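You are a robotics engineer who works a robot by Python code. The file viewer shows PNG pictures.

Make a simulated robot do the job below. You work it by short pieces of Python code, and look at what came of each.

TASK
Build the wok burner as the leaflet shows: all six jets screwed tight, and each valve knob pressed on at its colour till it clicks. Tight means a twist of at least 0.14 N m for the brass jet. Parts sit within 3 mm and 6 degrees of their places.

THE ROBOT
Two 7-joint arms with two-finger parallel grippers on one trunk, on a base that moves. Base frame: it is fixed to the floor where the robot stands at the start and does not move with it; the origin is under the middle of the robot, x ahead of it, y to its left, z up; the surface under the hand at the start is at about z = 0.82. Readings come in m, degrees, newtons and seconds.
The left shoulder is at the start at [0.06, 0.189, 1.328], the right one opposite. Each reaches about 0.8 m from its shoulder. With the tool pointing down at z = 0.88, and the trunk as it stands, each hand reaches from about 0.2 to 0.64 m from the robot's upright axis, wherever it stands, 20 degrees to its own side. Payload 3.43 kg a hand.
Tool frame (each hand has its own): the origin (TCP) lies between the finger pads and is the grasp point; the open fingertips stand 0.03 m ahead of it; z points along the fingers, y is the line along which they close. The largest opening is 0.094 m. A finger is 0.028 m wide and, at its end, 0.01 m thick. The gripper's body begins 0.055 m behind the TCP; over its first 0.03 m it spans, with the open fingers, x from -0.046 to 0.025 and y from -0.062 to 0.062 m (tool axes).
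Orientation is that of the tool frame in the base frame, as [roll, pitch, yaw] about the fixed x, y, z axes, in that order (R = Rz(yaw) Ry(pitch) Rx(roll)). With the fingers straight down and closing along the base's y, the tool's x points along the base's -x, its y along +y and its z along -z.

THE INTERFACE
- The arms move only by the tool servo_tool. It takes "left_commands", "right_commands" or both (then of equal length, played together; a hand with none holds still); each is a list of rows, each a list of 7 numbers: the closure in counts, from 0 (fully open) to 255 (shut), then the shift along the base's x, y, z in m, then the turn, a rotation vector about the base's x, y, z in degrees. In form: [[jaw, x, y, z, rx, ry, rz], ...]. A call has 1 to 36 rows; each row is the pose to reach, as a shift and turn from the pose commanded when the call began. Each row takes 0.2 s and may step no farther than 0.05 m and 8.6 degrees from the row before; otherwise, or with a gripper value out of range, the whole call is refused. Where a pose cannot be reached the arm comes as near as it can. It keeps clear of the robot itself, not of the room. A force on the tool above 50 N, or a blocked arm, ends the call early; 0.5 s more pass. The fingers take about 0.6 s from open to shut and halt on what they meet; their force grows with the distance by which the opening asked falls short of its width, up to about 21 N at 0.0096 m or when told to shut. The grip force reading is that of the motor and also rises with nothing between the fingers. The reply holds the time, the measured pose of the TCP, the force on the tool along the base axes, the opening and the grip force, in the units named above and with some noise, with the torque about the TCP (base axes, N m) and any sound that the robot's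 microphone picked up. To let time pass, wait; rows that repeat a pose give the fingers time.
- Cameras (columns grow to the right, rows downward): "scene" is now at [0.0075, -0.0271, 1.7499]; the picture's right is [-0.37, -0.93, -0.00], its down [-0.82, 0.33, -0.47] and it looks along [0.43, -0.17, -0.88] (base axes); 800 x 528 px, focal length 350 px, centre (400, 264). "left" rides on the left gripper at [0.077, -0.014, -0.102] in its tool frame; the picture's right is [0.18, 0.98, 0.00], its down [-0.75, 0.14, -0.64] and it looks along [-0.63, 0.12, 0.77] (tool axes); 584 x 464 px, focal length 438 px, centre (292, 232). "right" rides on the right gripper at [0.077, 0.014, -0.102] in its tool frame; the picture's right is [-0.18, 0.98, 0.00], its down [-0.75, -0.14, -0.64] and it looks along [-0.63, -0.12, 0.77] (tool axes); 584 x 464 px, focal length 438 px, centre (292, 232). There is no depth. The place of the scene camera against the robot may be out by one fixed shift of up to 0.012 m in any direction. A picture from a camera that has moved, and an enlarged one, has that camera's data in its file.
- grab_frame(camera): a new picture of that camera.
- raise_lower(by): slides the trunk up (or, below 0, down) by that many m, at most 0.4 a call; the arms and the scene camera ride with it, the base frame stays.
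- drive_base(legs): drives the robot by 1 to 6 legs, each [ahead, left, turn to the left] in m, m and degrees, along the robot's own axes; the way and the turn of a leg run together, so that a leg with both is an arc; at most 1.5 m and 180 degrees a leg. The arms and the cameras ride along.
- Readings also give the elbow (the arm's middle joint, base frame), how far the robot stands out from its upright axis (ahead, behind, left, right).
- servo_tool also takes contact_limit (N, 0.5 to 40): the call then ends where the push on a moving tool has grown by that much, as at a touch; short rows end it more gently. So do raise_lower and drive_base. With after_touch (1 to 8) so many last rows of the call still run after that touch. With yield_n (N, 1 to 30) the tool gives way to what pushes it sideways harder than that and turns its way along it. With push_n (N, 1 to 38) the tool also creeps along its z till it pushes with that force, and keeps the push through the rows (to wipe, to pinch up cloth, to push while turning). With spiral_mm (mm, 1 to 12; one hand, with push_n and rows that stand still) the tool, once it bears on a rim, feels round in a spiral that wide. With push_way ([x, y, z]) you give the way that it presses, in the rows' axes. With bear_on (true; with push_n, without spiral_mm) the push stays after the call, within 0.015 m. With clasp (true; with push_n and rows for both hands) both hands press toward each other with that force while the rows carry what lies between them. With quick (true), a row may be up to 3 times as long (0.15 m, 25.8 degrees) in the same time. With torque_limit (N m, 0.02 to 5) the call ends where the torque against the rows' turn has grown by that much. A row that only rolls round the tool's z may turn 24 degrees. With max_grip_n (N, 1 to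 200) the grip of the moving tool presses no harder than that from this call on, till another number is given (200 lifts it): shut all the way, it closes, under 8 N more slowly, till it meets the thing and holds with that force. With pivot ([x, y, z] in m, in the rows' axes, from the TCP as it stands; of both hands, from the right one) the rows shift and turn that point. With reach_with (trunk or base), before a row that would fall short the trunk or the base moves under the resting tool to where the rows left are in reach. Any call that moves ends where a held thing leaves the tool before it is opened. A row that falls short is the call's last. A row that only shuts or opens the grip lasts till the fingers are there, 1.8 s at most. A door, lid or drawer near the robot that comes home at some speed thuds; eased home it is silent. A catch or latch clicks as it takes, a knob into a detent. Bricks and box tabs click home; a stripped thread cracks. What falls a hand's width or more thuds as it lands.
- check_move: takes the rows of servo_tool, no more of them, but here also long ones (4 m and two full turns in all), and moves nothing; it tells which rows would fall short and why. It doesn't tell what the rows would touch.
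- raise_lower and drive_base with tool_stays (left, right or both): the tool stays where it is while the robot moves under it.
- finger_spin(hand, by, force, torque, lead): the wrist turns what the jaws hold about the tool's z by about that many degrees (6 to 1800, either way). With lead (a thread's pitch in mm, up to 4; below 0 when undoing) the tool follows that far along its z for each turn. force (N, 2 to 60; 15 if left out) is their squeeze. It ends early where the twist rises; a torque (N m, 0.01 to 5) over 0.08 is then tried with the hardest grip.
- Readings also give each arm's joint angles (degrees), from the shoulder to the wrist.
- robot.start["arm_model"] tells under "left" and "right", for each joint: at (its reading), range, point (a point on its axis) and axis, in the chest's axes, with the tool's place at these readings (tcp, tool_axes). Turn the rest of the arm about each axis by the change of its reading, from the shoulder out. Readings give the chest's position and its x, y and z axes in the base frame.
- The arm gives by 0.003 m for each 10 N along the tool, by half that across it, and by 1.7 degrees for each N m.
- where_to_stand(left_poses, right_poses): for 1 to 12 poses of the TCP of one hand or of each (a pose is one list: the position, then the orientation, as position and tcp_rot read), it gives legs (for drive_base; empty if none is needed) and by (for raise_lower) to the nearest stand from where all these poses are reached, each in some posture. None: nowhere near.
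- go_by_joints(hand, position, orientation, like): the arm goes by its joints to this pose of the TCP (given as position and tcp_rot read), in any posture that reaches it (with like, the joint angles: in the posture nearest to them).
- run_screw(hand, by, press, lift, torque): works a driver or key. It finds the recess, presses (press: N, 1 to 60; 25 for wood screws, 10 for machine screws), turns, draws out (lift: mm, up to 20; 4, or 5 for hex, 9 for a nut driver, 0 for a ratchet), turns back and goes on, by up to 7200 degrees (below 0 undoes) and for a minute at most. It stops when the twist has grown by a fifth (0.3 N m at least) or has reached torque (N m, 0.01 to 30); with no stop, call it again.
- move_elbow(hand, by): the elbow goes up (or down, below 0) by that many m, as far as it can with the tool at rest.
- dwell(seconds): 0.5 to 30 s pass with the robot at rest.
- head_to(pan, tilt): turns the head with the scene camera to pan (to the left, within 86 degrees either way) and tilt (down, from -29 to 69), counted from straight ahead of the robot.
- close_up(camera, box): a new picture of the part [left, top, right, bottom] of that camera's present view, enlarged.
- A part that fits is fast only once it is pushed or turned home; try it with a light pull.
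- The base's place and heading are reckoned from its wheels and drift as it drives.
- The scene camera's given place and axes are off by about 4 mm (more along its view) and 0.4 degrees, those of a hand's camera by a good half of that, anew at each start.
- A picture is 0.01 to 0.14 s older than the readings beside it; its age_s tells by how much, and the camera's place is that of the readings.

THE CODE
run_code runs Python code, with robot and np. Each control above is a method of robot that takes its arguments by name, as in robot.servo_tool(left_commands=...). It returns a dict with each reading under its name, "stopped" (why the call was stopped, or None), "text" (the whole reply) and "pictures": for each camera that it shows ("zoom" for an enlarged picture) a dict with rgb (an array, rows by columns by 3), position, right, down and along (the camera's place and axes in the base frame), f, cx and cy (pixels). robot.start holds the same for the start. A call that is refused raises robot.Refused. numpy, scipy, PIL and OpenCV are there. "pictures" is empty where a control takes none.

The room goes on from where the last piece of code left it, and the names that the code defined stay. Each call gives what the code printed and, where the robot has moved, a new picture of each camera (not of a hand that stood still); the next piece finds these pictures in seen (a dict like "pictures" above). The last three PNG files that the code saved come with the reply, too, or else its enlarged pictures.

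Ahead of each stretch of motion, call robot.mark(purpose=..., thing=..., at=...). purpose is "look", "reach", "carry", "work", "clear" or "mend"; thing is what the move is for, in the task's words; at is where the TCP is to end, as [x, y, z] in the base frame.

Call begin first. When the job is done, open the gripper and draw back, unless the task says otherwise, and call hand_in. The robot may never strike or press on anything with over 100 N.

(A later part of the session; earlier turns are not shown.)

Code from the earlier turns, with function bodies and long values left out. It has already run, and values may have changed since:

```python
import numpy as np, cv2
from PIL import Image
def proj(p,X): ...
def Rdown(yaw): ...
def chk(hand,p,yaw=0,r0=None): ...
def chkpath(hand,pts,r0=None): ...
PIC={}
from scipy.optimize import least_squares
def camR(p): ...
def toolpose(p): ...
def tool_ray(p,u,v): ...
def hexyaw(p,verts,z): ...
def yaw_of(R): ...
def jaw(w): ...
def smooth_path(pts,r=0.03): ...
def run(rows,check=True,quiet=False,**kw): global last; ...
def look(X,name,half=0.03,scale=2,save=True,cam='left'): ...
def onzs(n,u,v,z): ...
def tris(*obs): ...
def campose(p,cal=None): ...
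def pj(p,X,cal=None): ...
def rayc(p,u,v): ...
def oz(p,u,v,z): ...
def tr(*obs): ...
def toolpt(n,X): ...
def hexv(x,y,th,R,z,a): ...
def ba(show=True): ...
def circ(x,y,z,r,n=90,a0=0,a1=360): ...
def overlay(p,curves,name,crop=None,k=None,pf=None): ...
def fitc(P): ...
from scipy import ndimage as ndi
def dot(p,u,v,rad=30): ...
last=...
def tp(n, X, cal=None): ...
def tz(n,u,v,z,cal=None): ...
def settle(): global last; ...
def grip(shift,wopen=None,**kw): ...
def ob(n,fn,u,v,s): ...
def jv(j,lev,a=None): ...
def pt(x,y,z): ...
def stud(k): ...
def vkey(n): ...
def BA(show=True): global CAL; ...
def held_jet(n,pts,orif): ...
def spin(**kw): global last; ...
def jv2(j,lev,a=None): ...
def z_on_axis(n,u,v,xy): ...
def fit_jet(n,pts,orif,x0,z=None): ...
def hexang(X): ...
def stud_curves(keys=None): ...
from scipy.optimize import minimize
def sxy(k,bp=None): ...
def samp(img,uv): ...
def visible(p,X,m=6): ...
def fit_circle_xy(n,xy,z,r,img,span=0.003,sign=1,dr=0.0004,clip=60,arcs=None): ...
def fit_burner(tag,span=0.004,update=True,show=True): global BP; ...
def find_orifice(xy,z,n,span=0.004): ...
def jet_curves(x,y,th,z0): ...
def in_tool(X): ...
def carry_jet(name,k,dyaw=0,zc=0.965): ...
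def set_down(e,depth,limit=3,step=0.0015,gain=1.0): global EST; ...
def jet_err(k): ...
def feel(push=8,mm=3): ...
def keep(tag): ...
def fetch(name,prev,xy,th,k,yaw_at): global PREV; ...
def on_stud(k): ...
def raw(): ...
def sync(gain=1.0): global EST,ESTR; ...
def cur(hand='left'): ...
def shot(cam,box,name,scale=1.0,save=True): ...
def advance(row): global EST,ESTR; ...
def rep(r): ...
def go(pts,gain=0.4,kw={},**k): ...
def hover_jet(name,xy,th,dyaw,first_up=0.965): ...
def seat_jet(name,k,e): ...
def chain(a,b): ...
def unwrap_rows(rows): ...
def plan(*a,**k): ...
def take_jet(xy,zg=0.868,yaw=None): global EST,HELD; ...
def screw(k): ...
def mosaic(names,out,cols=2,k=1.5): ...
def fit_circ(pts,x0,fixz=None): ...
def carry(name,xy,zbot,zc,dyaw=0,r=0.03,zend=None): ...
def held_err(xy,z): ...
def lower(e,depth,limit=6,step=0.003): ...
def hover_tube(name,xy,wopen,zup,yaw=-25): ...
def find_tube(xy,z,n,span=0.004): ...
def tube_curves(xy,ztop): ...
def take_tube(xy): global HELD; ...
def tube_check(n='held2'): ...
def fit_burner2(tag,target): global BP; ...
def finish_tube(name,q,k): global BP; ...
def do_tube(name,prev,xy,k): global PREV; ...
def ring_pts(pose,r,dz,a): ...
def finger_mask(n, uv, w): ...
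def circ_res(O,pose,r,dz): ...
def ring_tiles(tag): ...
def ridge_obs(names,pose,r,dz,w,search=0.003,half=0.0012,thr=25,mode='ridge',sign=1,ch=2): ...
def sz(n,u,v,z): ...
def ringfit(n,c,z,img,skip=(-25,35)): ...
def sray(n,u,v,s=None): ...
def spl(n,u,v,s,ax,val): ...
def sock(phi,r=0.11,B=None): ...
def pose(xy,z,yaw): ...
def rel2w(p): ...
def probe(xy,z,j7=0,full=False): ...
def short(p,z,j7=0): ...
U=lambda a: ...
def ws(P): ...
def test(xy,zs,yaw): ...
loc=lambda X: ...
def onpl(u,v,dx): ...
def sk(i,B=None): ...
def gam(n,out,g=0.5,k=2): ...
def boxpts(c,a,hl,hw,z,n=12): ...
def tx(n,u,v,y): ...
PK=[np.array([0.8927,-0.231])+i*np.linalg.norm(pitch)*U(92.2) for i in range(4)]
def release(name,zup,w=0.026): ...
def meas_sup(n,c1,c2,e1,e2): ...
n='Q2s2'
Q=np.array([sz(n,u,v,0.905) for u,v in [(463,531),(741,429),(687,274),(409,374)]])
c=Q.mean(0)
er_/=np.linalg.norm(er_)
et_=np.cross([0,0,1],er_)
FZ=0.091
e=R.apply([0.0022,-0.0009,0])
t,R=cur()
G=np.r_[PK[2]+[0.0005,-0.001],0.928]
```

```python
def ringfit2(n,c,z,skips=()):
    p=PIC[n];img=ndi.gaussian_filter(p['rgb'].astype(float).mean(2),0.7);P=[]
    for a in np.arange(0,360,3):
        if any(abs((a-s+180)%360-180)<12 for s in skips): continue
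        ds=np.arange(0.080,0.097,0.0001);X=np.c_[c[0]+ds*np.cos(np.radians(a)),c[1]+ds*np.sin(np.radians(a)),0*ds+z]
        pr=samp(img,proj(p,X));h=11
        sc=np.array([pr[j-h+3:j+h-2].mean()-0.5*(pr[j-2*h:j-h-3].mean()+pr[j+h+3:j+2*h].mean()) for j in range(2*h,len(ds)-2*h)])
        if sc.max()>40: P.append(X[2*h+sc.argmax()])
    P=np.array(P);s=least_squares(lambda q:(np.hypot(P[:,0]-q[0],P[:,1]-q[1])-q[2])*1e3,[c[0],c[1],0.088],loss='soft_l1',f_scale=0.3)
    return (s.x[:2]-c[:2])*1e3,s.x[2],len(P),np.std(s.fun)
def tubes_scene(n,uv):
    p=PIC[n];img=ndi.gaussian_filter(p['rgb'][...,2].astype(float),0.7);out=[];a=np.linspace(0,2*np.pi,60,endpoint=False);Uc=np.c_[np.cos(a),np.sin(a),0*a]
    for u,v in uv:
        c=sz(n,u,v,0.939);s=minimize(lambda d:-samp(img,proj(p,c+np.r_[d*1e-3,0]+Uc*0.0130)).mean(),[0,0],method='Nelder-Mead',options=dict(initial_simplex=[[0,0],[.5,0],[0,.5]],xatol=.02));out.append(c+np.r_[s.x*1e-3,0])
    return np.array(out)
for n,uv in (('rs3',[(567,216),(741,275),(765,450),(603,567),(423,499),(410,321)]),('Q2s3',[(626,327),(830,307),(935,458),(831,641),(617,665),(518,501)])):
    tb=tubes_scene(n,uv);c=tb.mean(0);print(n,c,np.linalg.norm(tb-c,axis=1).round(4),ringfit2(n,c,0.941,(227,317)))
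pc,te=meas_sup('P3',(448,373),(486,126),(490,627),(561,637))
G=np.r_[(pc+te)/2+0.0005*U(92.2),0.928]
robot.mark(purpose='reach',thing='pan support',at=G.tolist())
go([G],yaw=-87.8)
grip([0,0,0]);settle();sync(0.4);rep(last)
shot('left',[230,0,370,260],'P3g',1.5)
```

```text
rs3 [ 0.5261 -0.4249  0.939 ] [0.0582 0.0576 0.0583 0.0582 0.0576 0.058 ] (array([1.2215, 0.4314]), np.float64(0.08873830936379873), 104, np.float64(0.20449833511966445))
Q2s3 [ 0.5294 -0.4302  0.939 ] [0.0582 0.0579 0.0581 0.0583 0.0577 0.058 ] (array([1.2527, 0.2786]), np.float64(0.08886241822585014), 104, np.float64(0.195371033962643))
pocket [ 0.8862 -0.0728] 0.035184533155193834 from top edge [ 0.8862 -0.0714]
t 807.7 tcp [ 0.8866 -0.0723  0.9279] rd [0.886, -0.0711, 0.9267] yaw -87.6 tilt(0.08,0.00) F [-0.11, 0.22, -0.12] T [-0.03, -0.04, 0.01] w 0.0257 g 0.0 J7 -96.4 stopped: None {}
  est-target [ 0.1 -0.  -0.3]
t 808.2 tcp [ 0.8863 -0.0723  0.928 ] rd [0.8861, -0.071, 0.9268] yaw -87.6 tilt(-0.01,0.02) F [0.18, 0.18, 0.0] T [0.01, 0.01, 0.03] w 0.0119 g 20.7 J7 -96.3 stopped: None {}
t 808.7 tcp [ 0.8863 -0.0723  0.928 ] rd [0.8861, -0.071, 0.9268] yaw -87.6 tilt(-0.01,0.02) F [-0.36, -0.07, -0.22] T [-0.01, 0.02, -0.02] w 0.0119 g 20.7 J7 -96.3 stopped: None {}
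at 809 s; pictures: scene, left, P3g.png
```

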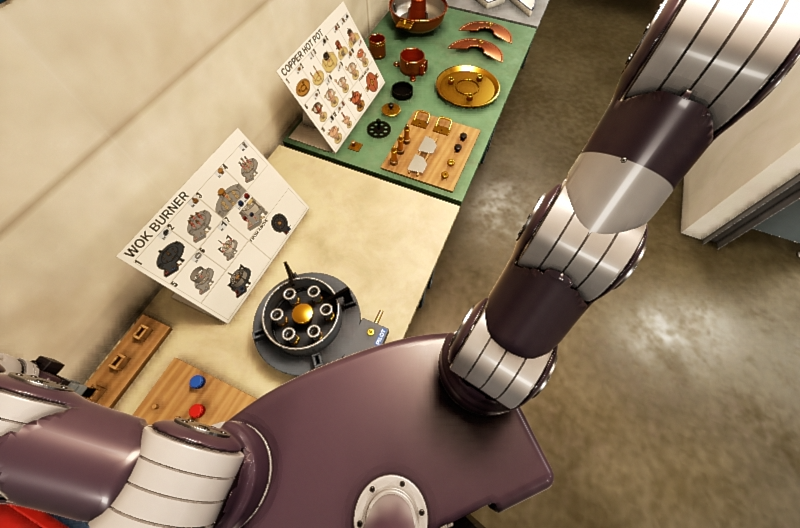

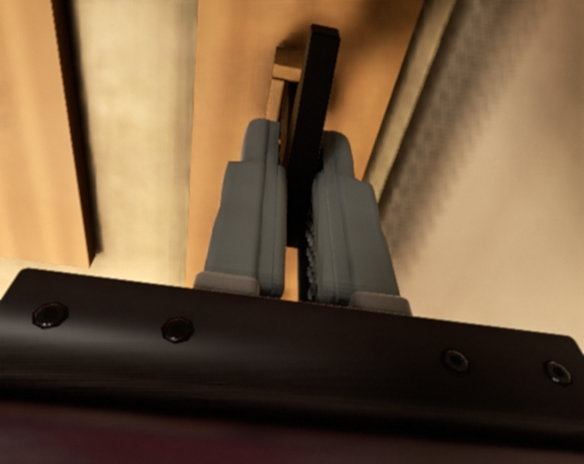

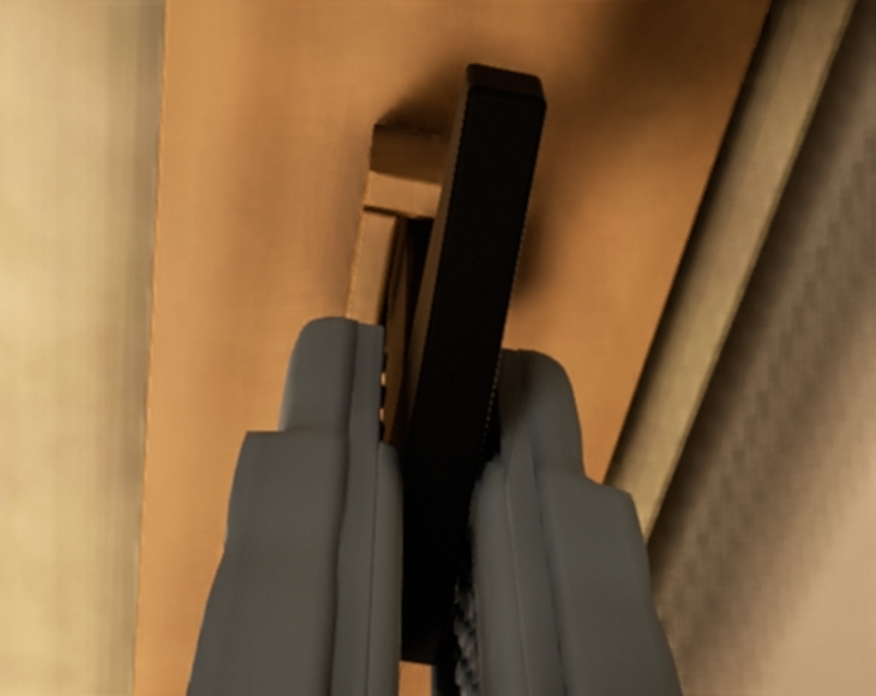

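```python
tipx=tz('P3g',470,64,0.028)[0];print(tipx)
HELD=np.array([tipx-0.0447,0.0,FZ])
xy,a=sk(0);yaw=a;T=np.r_[xy,0.912]-Rdown(yaw).apply(HELD);print(xy,yaw,T)
robot.mark(purpose='carry',thing='pan support',at=[T[0],T[1],0.971])
t,R=cur()
go([(t[0],t[1],0.99),(0.67,-0.26,1.03),(T[0],T[1],1.03),T],yaw=yaw,r=0.025,rot_span=(0.15,0.92))
shot('left',[245,45,325,125],'Q3z',2,save=False);gam('Q3z','m1.png');shot('scene',[235,320,285,358],'Q3s',1.5,save=False);gam('Q3s','m2.png',0.5,1.5)
```

```text
0.045909592358680515
[ 0.5974 -0.3521] 47.25 [ 0.5982 -0.3512  1.003 ]
t 816.1 tcp [ 0.5973 -0.3501  1.0031] rd [0.5973, -0.349, 1.0033] yaw 46.9 tilt(-0.09,0.23) F [-0.21, -0.23, -1.54] T [0.04, 0.01, 0.03] w 0.0119 g 20.8 J7 90.0 stopped: None {}
  est-target [-0.4  0.7  0.1]
at 816 s; pictures: scene, left, m1.png, m2.png
```

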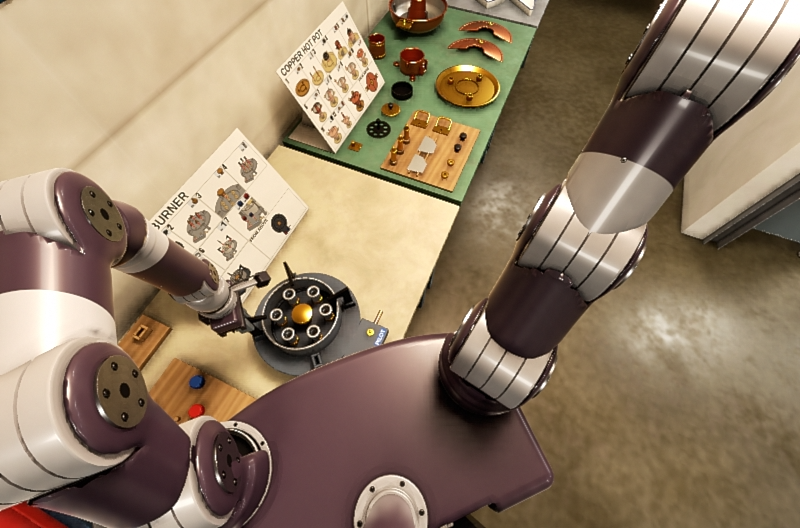

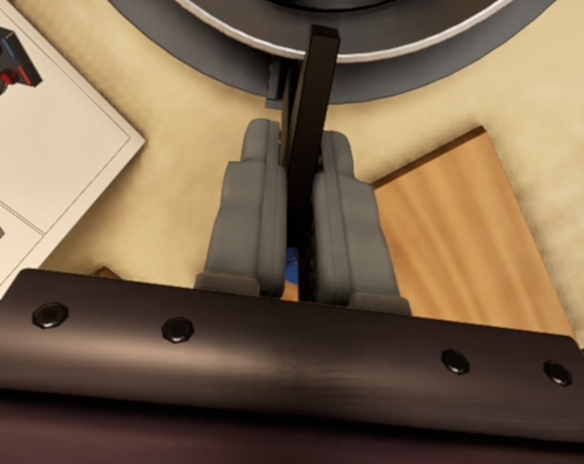

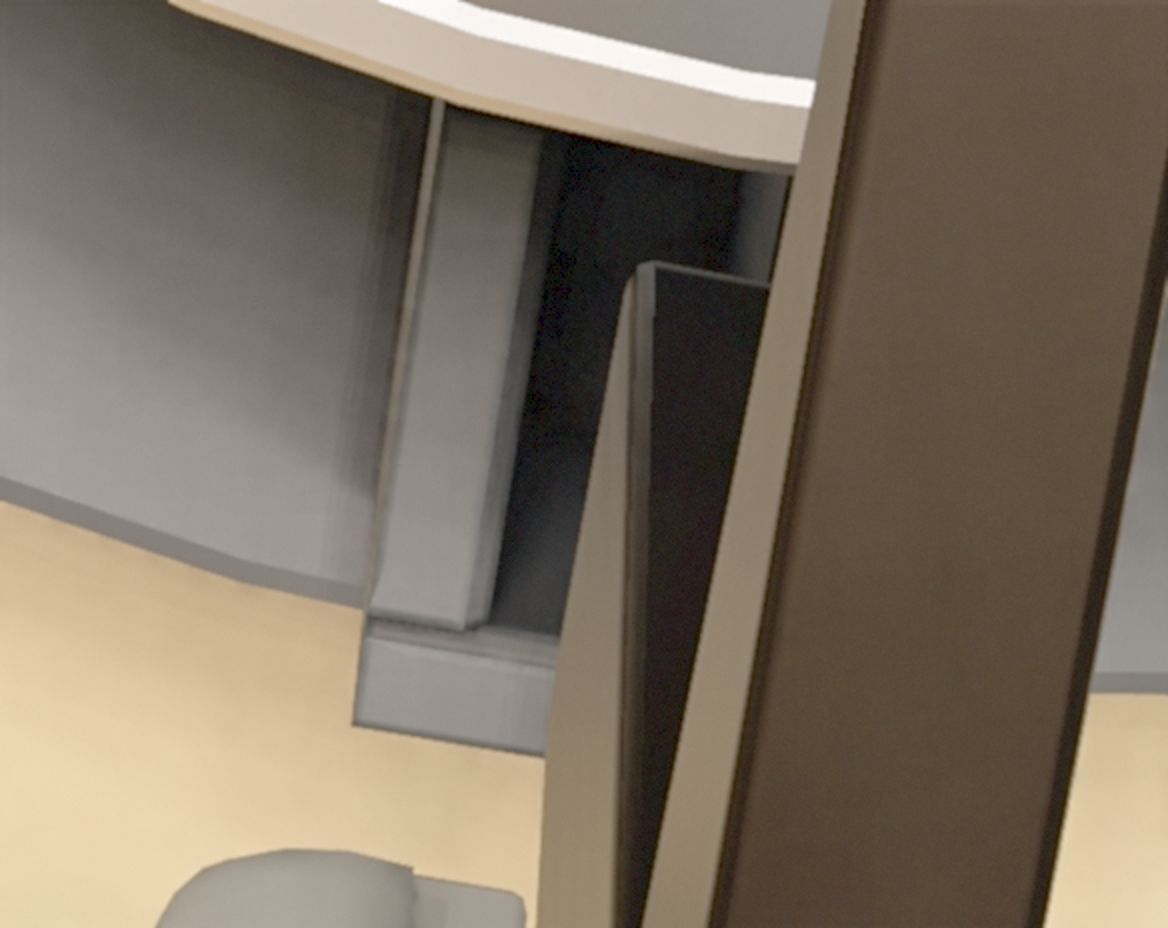

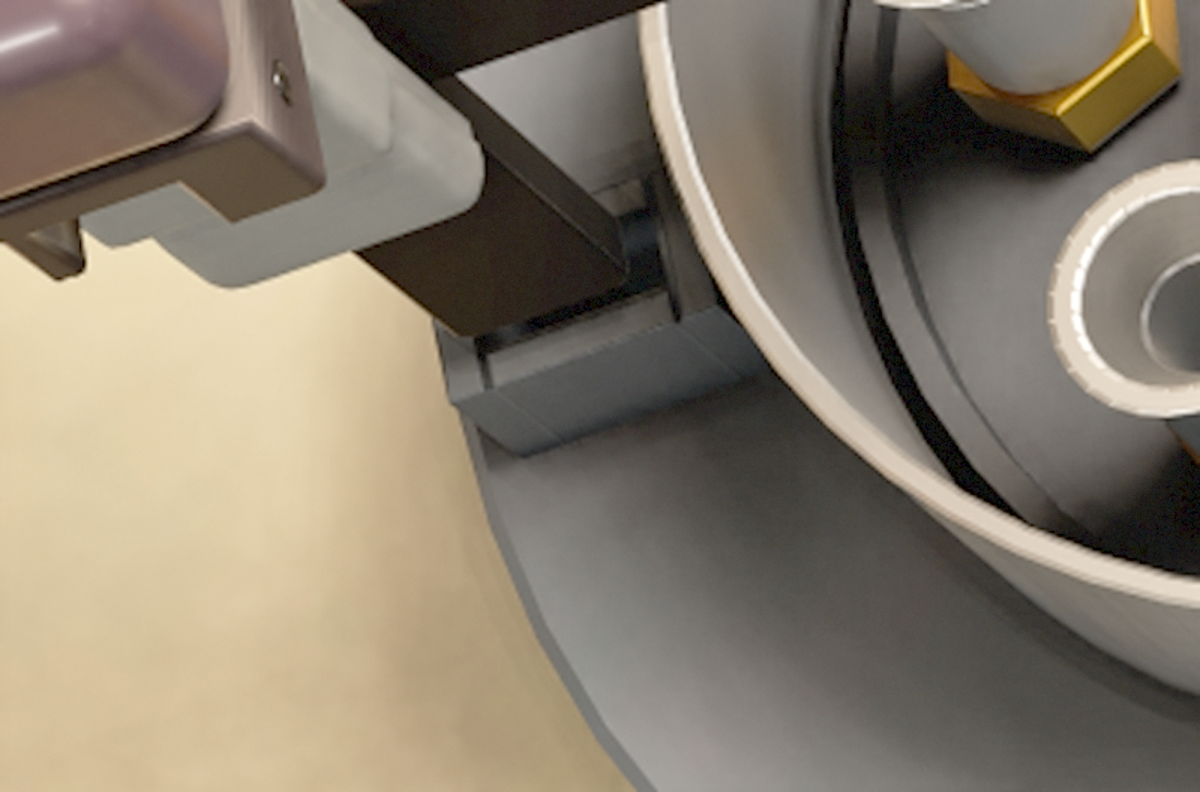

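```python
t,R=cur();dz=t[2]-0.905
f1=tz('Q3z',634,261,FZ);f2=tz('Q3z',549,728,FZ);s1=tz('Q3z',353,724,dz);s2=tz('Q3z',443,103,dz);s3=tz('Q3z',491,620,dz+0.001);s4=tz('Q3z',373,612,dz)
print('foot',f1*1e3,f2*1e3,'socket',s1*1e3,s2*1e3,s3*1e3,s4*1e3)
fc=(f1+f2)/2+[0,0.004,0];sc_=np.array([(s1[0]+0.0153+s4[0]+0.01035)/2,(s1[1]+0.0094+s3[1]+0.0044)/2,0]);et=(fc-sc_)[:2];print('e tool',et*1e3)
n='Q3s';A_=sz(n,452,402,0.905);B_=sz(n,680,320,0.905);er_=np.r_[U(47.0),0];et_=np.cross([0,0,1],er_);c=A_-er_*0.0153-et_*0.0094;print((B_-c)@er_,(B_-c)@et_)
for u,v in [(459,338),(628,278)]:
    o,d=sray(n,u,v);X=o+d*((c+et_*(0.004+et[1])-o)@et_)/(d@et_);print(np.round([(X-c)@er_*1e3,X[2]*1e3],1))
```

```text
foot [10.7835 -3.4593 91.    ] [-8.3042 -3.4197 91.    ] socket [-12.8278 -11.1063  98.0794] [ 12.9034 -11.4152  98.0794] [-7.7021 -6.1277 99.0794] [ -7.8473 -11.0129  98.0794]
e tool [-1.2478  2.2775]
-0.010947549791996136 0.00962140840304308
[ 10.4 914.5]
[ -8.8 914. ]
at 816 s; pictures: none, as the robot has not moved
```

```python
t,R=cur();e=R.apply([-0.0010,0.00225,0]);e[2]=t[2]-FZ-0.880
robot.mark(purpose='carry',thing='pan support',at=(t-e).tolist())
r=lower(e,0.004,limit=5,step=0.004)
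t,R=cur();print('foot z',t[2]-FZ)
shot('scene',[235,315,285,353],'Q3s2',1.5,save=False);gam('Q3s2','m2.png',0.5,1.5)
```

```text
touch {}
t 819.1 tcp [ 0.5987 -0.355   0.9725] rd [0.5982, -0.3536, 0.9721] yaw 46.9 tilt(0.04,0.18) F [0.27, -0.13, -1.42] T [-0.01, -0.04, -0.01] w 0.0119 g 20.8 J7 90.3 stopped: None {}
foot z 0.8813216639422081
at 819 s; pictures: scene, left, m2.png
```

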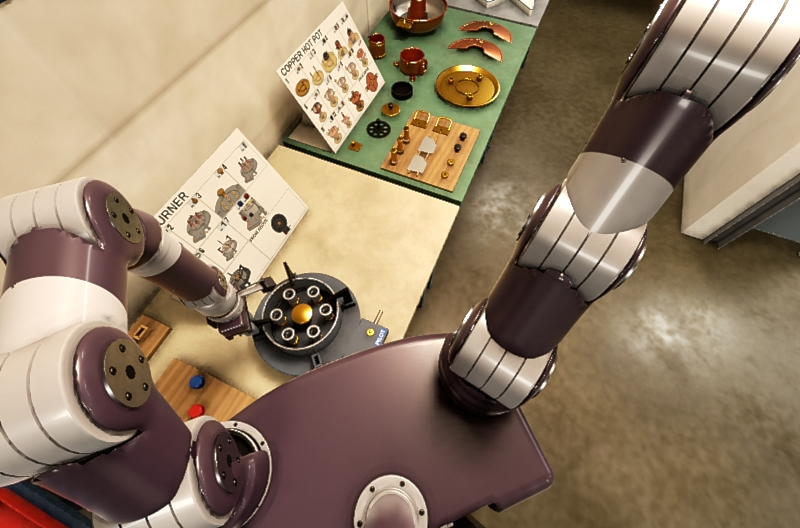

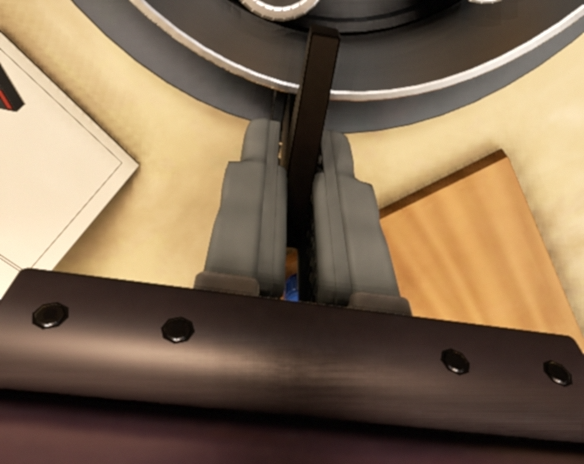

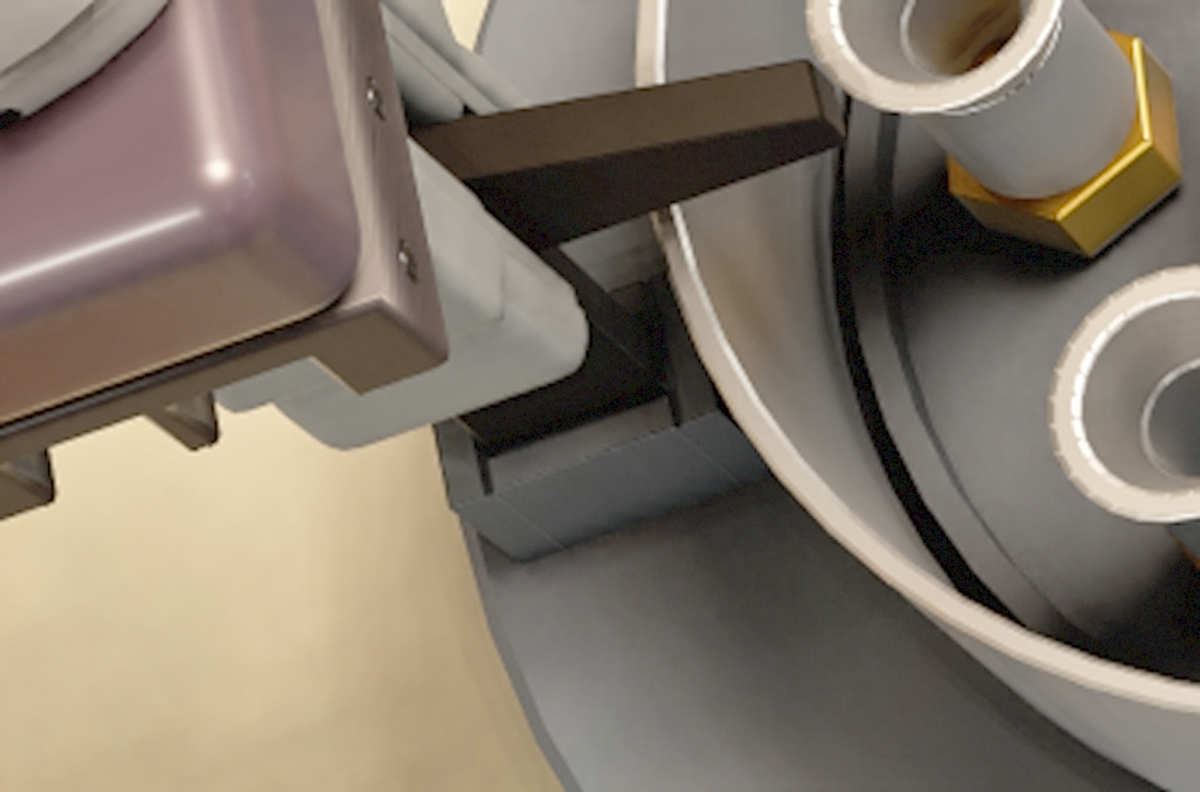

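```python
t,R=cur();y0=yaw_of(R)
def chk(wps):
    rows=[[200,*(np.array(p[:3])-t),0,0,p[3]-y0] for p in wps];return robot.check_move(left_commands=rows)['text']
xy,a=sk(1);print(xy,a)
P4=np.r_[PK[3],0.928]
for z in (1.005,1.02,1.035,1.05):
    print('A',z,chk([(0.6,-0.35,1.03,47),(*P4[:2],1.0,92),(*P4,92),(*P4[:2],0.99,92),(0.56,-0.28,z,-10),(0.48,-0.325,z,-42),(*xy,z,-42.75),(*xy,0.972,-42.75)]))
for z in (1.02,1.05):
    print('B',z,chk([(0.6,-0.35,1.03,47),(*P4[:2],1.0,-88),(*P4,-88),(*P4[:2],0.99,-88),(0.56,-0.28,z,-190),(0.48,-0.325,z,-222),(*xy,z,-222.75),(*xy,0.972,-222.75)]))
```

```text
[ 0.4373 -0.3584] 137.25
A 1.005 left hand would fall short: row 6, 7 (row 6: the arm would meet the robot's body; short by 0.024 m and 9.0 degrees; another posture of the arm reaches the last pose; with reach_with the robot looks for a place from which the rows are in reach)
A 1.02 left hand would fall short: row 6, 7, 8 (row 6: the arm would meet the robot's body; short by 0.03 m and 11.0 degrees; another posture of the arm reaches the last pose; with reach_with the robot looks for a place from which the rows are in reach)
A 1.035 left hand would fall short: row 6, 7, 8 (row 6: the arm would meet the robot's body; short by 0.032 m and 11.0 degrees; another posture of the arm reaches the last pose; with reach_with the robot looks for a place from which the rows are in reach)
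A 1.05 left hand would fall short: row 6, 7, 8 (row 6: the arm would meet the robot's body; short by 0.032 m and 11.0 degrees; another posture of the arm reaches the last pose; with reach_with the robot looks for a place from which the rows are in reach)
B 1.02 every row is in reach
B 1.05 every row is in reach
at 819 s; pictures: scene
```

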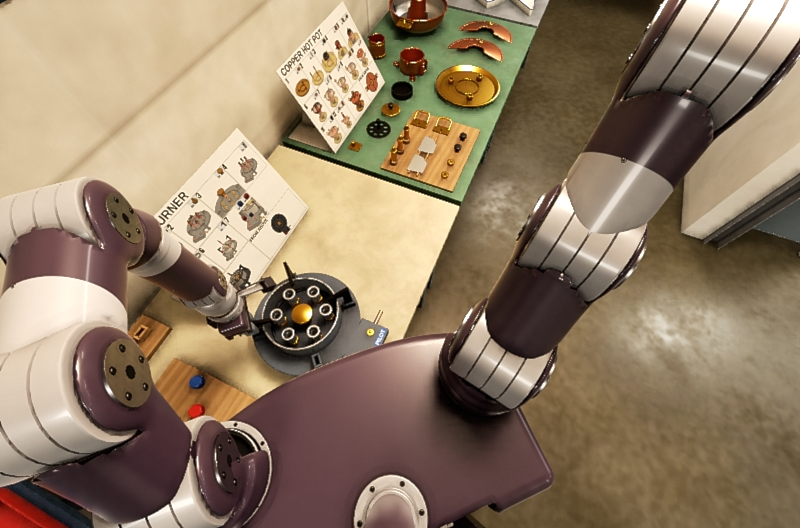

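```python
release('pan support',1.03)
t,R=cur();G=np.r_[PK[3]+[0.0,-0.002],0.928]
robot.mark(purpose='reach',thing='pan support',at=G.tolist())
go([(t[0],t[1],1.035),(G[0],G[1],1.0),(G[0],G[1],0.968)],dyaw=-87.8-yaw_of(R),w=0.026,r=0.02,rot_span=(0.12,0.85))
shot('left',[230,0,370,260],'P4',2)
```

```text
t 827.5 tcp [0.8834 0.0098 0.9658] rd [0.884, 0.0117, 0.9673] yaw -87.6 tilt(-0.11,0.24) F [0.25, 0.33, 0.1] T [-0.03, -0.02, 0.01] w 0.026 g 0.0 J7 -105.1 stopped: None {}
  est-target [ 0.1  0.5 -0.6]
at 828 s; pictures: scene, left, P4.png
```

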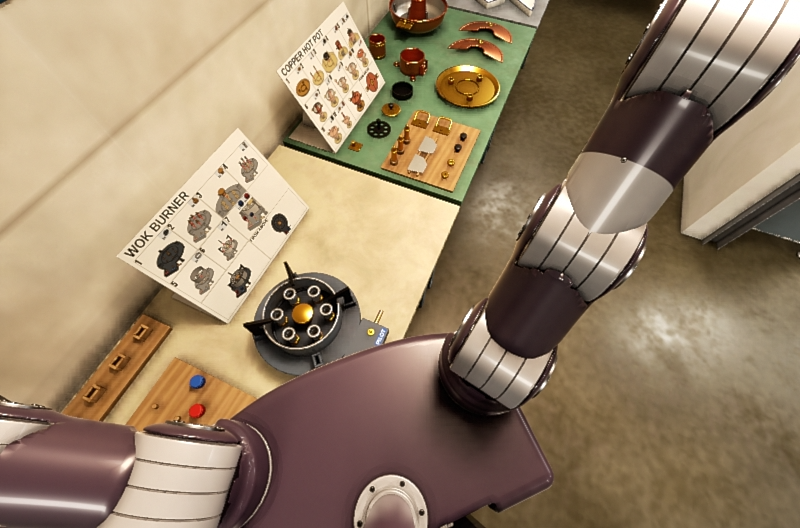

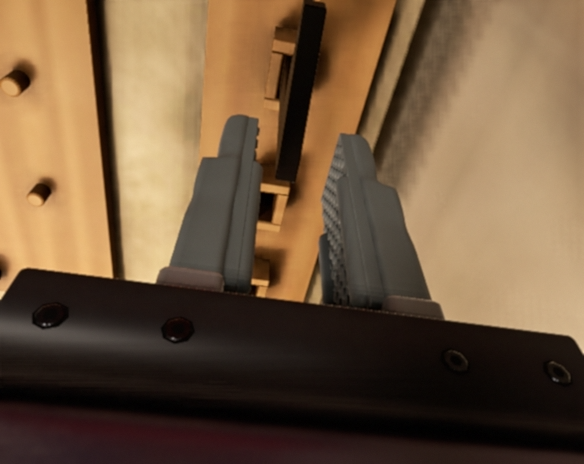

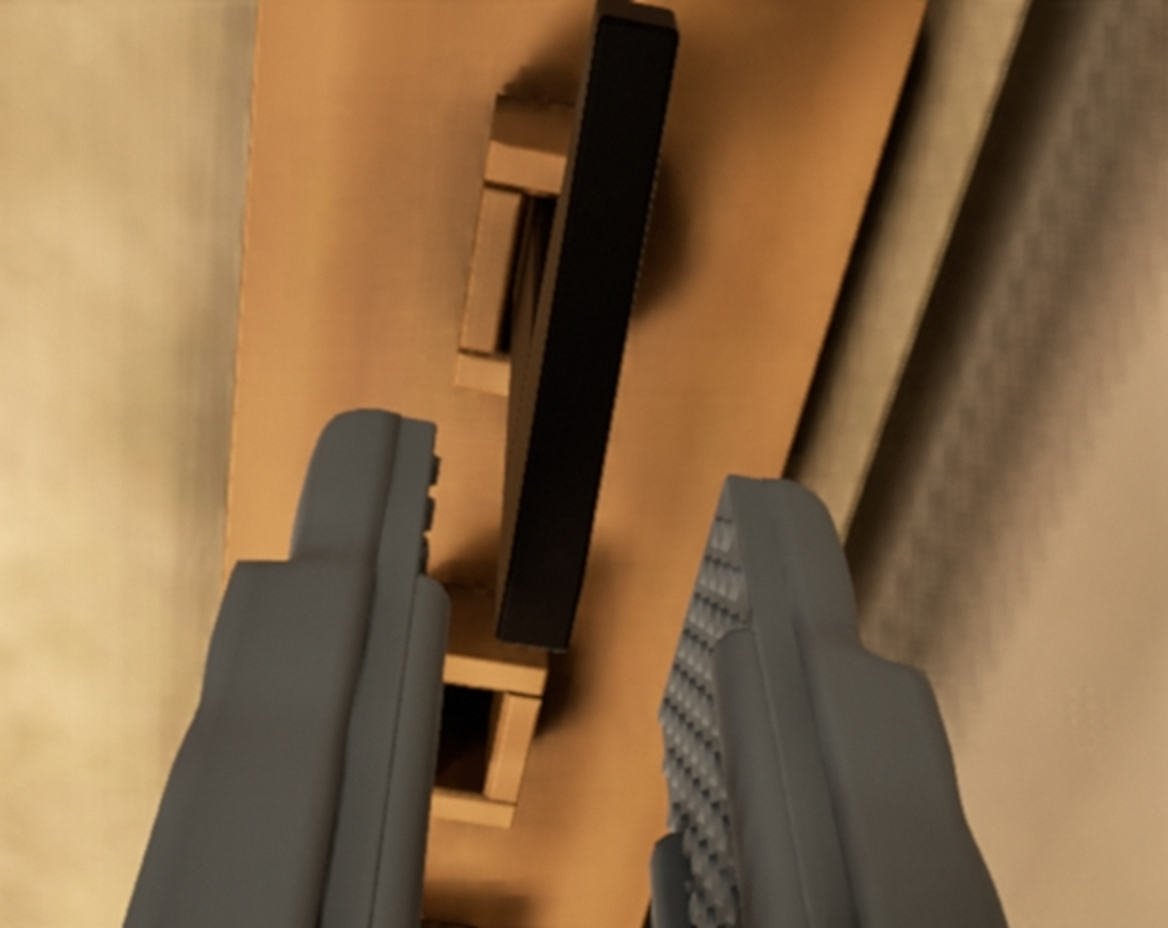

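```python
shot('scene',[165,365,235,425],'knobS2',1.5,save=False);shot('scene',[235,255,385,380],'Q3s3',2,save=False)
pc,te=meas_sup('P4',(454,385),(492,139),(498,639),(569,650))
G=np.r_[(pc+te)/2+0.0005*U(92.2),0.928]
robot.mark(purpose='reach',thing='pan support',at=G.tolist())
go([G],yaw=-87.8)
grip([0,0,0]);settle();sync(0.4);rep(last)
shot('left',[230,0,370,260],'P4g',1.5)
```

```text
pocket [0.8834 0.0067] 0.03529668690877847 from top edge [0.8833 0.0082]
t 828.8 tcp [0.8818 0.0079 0.9277] rd [0.8846, 0.0093, 0.928] yaw -87.7 tilt(-0.16,0.14) F [0.12, -0.14, -0.31] T [0.02, -0.01, 0.02] w 0.026 g 0.0 J7 -104.8 stopped: None {}
  est-target [-0.1  0.3 -0.1]
t 829.4 tcp [0.8835 0.0085 0.9269] rd [0.8832, 0.0086, 0.9283] yaw -87.7 tilt(-0.10,0.31) F [0.17, 0.11, -0.12] T [-0.03, -0.01, -0.01] w 0.0119 g 20.9 J7 -104.7 stopped: None {}
t 829.9 tcp [0.8835 0.0085 0.9268] rd [0.8832, 0.0086, 0.9283] yaw -87.7 tilt(-0.08,0.31) F [-0.03, -0.1, -0.16] T [0.02, 0.0, -0.04] w 0.0119 g 20.7 J7 -104.7 stopped: None {}
at 830 s; pictures: scene, left, P4g.png
```

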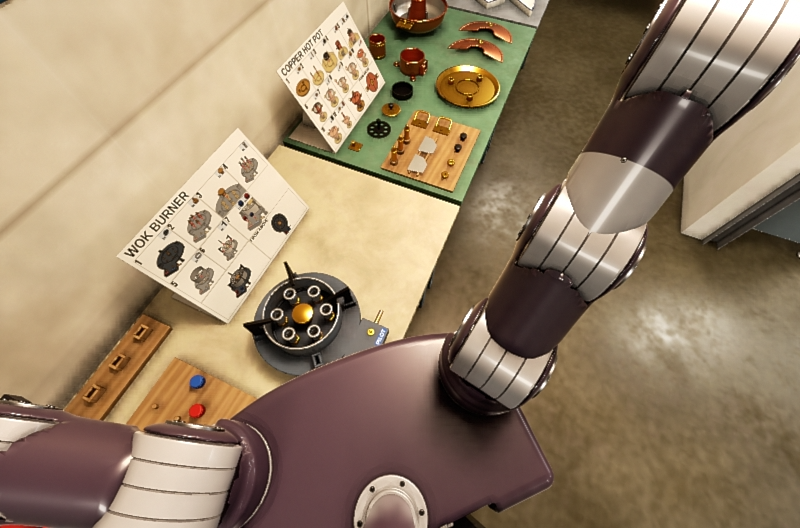

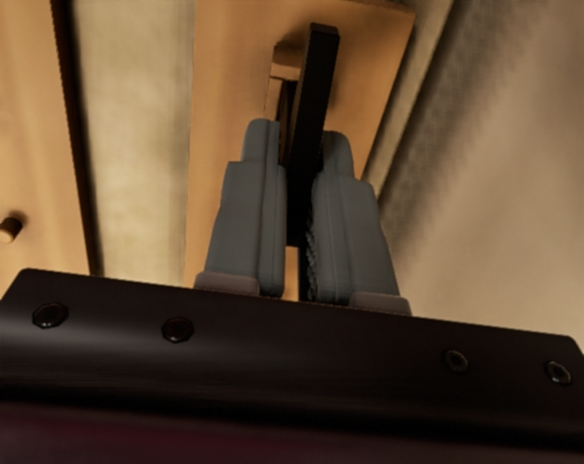

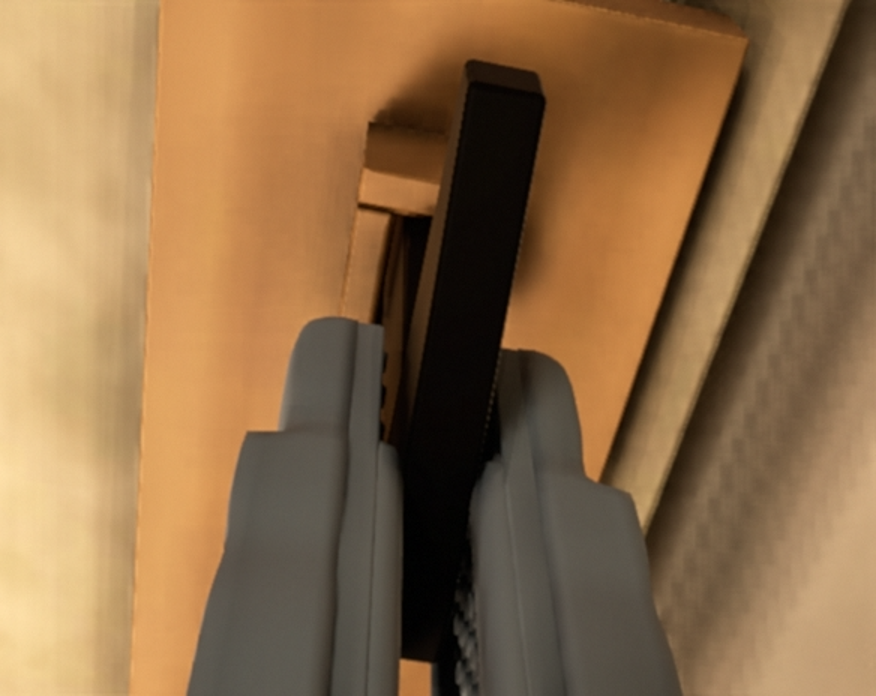

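```python
tipx=tz('P4g',468,60,0.028)[0];print(tipx)
HELD=np.array([tipx-0.0447,0.0,FZ])
xy,a=sk(1);xy=xy+[0.0005,-0.0007];yaw=a-360;T=np.r_[xy,0.912]-Rdown(yaw).apply(HELD);print(xy,yaw,T)
robot.mark(purpose='carry',thing='pan support',at=[T[0],T[1],0.971])
t,R=cur()
go([(t[0],t[1],0.99),(0.66,-0.175,1.03),(T[0],T[1],1.03),T],dyaw=yaw-yaw_of(R),r=0.025,rot_span=(0.12,0.85))
shot('left',[245,45,325,125],'Q4z',2,save=False);gam('Q4z','m1.png');keep('Q4')
```

```text
0.046252863917110566
[ 0.4378 -0.3591] -222.75 [ 0.4367 -0.358   1.003 ]
t 837.5 tcp [ 0.437  -0.3584  1.0023] rd [0.4381, -0.3584, 1.0023] yaw 137.2 tilt(-0.22,-0.03) F [0.2, -0.32, -1.57] T [0.03, 0.02, 0.0] w 0.0119 g 21.4 J7 -158.7 stopped: None {}
  est-target [ 0.3 -0.1 -0.3]
at 838 s; pictures: scene, left, m1.png
```

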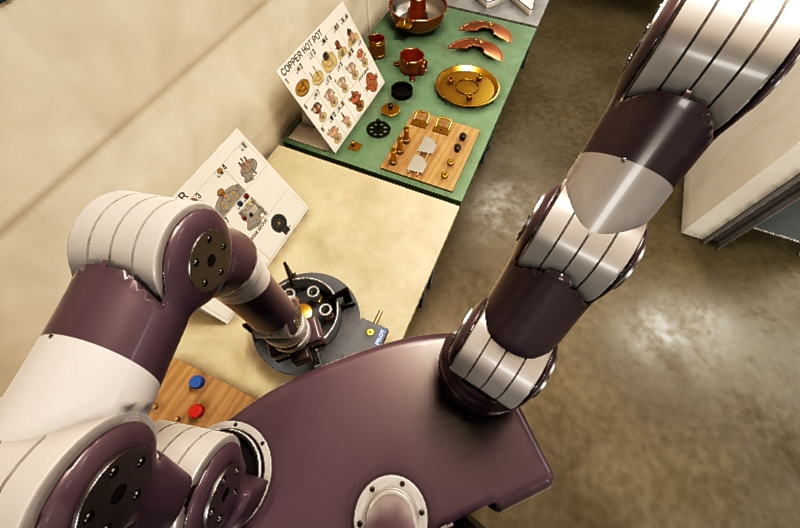

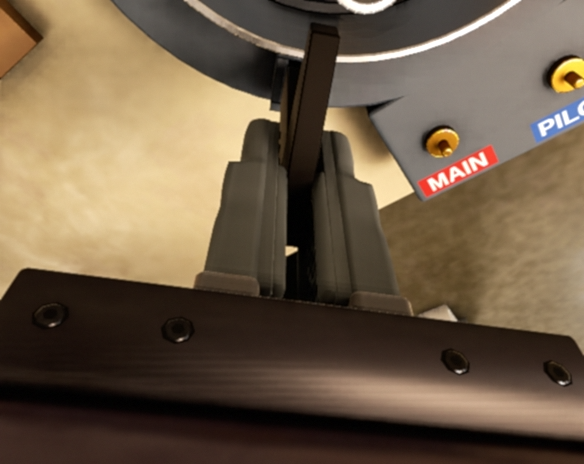

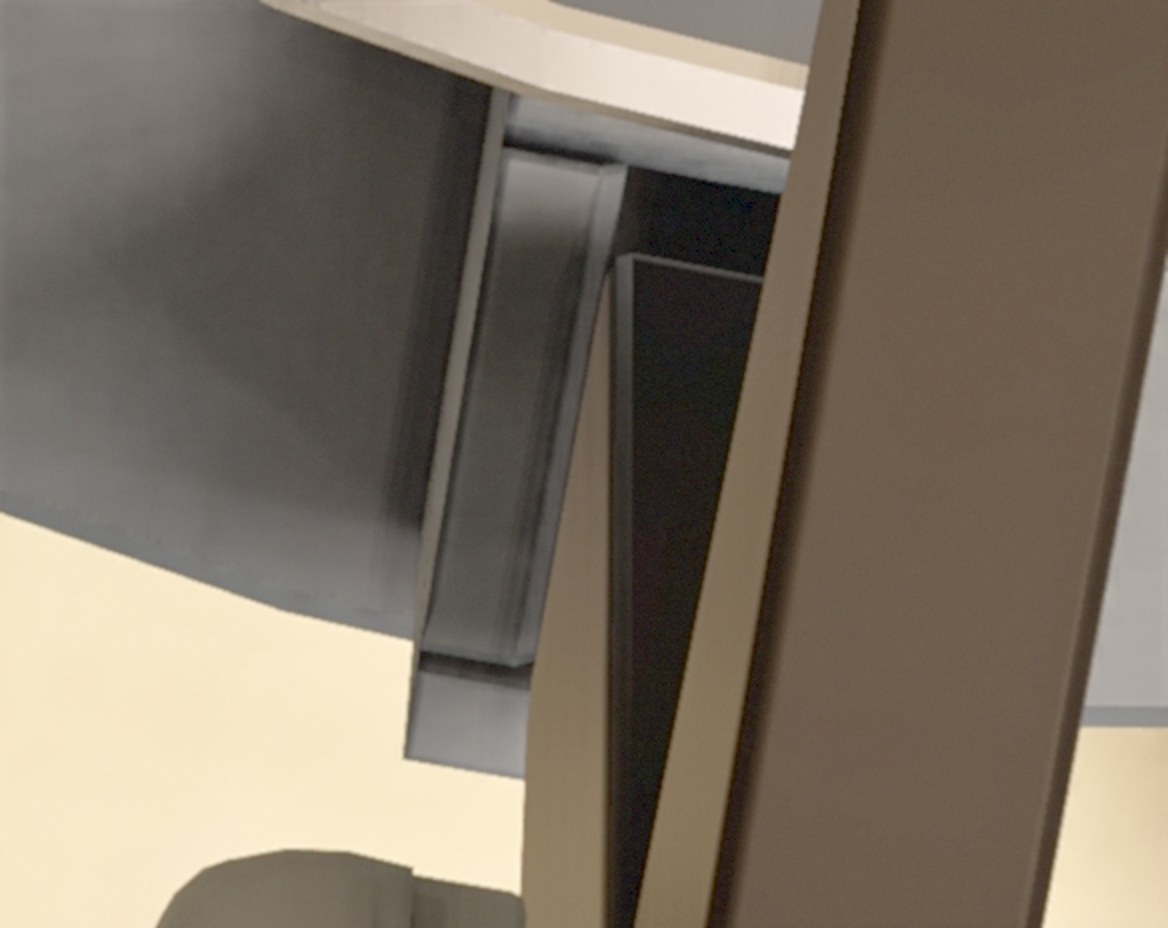

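```python
shot('left',[395,105,495,185],'stM',2,save=False);shot('left',[500,40,584,110],'stP3',2,save=False)
t,R=cur();dz=t[2]-0.905
f1=tz('Q4z',614,252,FZ);f2=tz('Q4z',527,718,FZ);s1=tz('Q4z',404,758,dz);s2=tz('Q4z',505,149,dz);s3=tz('Q4z',627,167,dz+0.001);s4=tz('Q4z',422,651,dz)
print('foot',f1*1e3,f2*1e3,'socket',s1*1e3,s2*1e3,s3*1e3,s4*1e3)
fc=(f1+f2)/2+[0,0.004,0];sc_=np.array([(s1[0]+0.0153+s4[0]+s2[0])/3,(s1[1]+0.0094+s3[1]+0.0044)/2,0]);et=(fc-sc_)[:2];print('e tool',et*1e3)
assert np.abs(et).max()<0.003
e=R.apply([et[0],et[1],0]);e[2]=t[2]-FZ-0.880
robot.mark(purpose='carry',thing='pan support',at=(t-e).tolist())
r=lower(e,0.004,limit=5,step=0.004)
t,R=cur();print('foot z',t[2]-FZ)
shot('left',[415,135,525,225],'stM2',2)
```

```text
foot [10.9758 -4.2686 91.    ] [-8.0504 -4.366  91.    ] socket [-13.7589  -8.7854  97.7276] [11.749  -8.7791 97.7276] [11.6273 -3.9452 98.7276] [-8.9778 -8.7739 97.7276]
e tool [ 0.0253 -0.852 ]
touch {}
t 840.5 tcp [ 0.4377 -0.3587  0.972 ] rd [0.4365, -0.3587, 0.971] yaw 137.3 tilt(-0.14,0.00) F [0.05, 0.02, -1.43] T [-0.01, 0.02, 0.0] w 0.0119 g 20.4 J7 -158.8 stopped: None {}
foot z 0.8804852753843642
at 841 s; pictures: scene, left, stM2.png
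```

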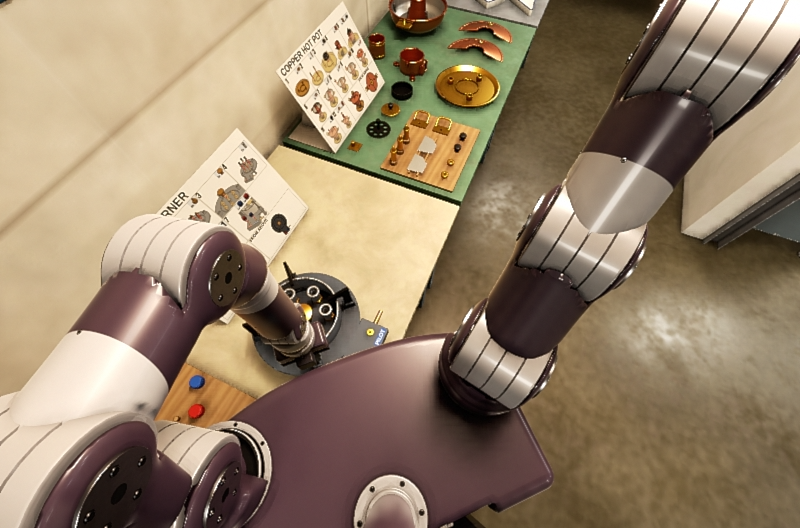

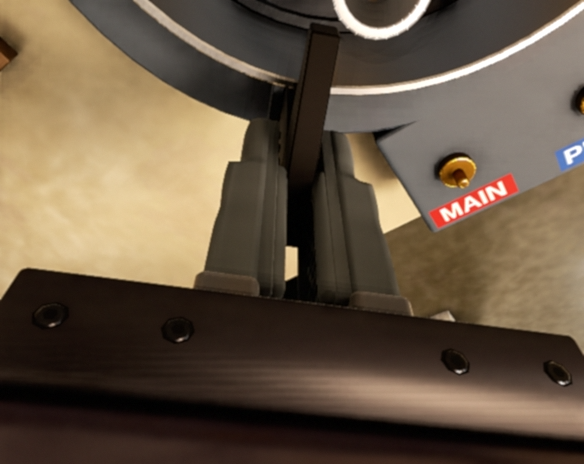

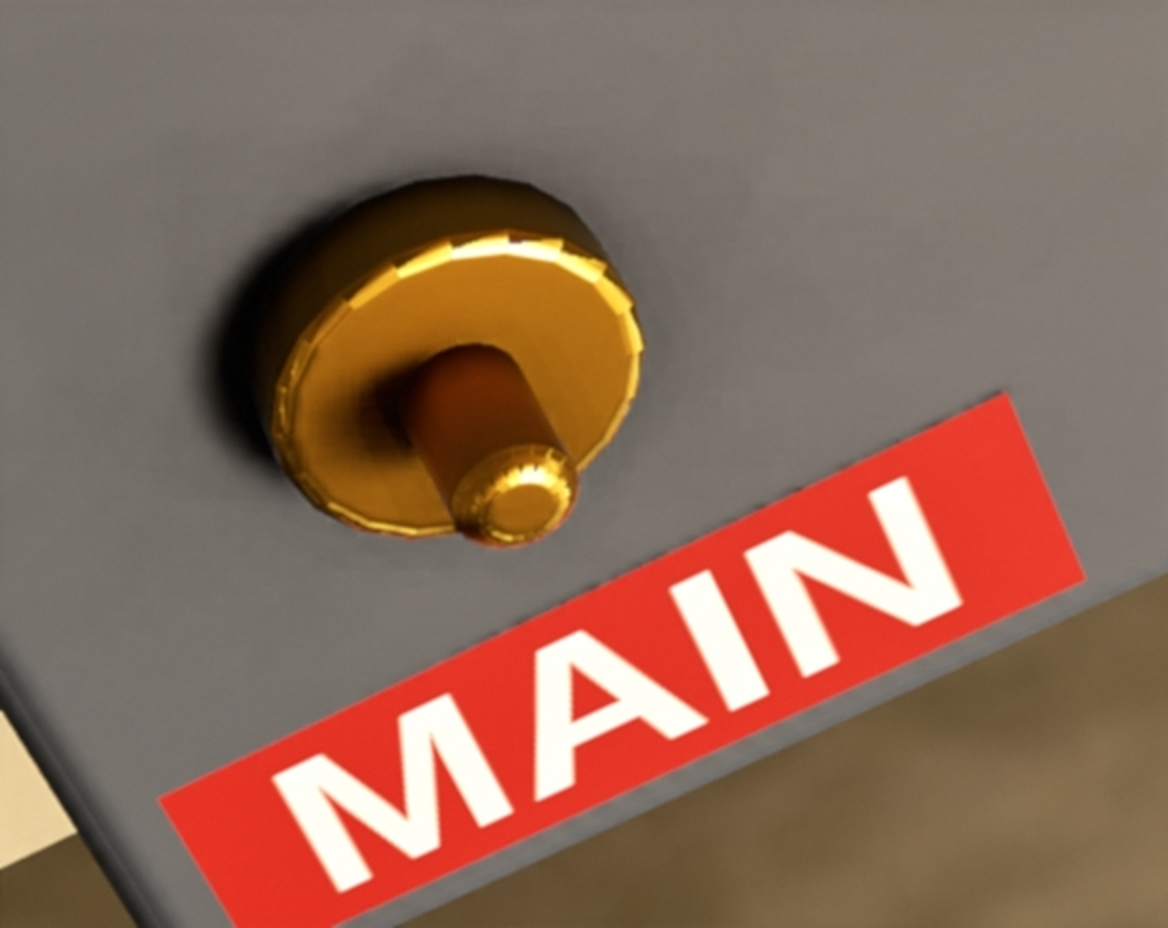

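```python
def mos(names,out,k=1):
    ims=[Image.fromarray(PIC[n]['rgb']) for n in names];W,H=ims[0].size;M=Image.new('RGB',(W*2,H*((len(ims)+1)//2)))
    for i,im in enumerate(ims): M.paste(im,((i%2)*W,(i//2)*H))
    M.save(out)
mos(['stP','stP2','stP3','stM'],'m1.png')
Image.fromarray(PIC['knobS2']['rgb']).resize((1200,792),Image.BICUBIC).save('m2.png')
```

```text
at 841 s; pictures: m1.png, m2.png
```

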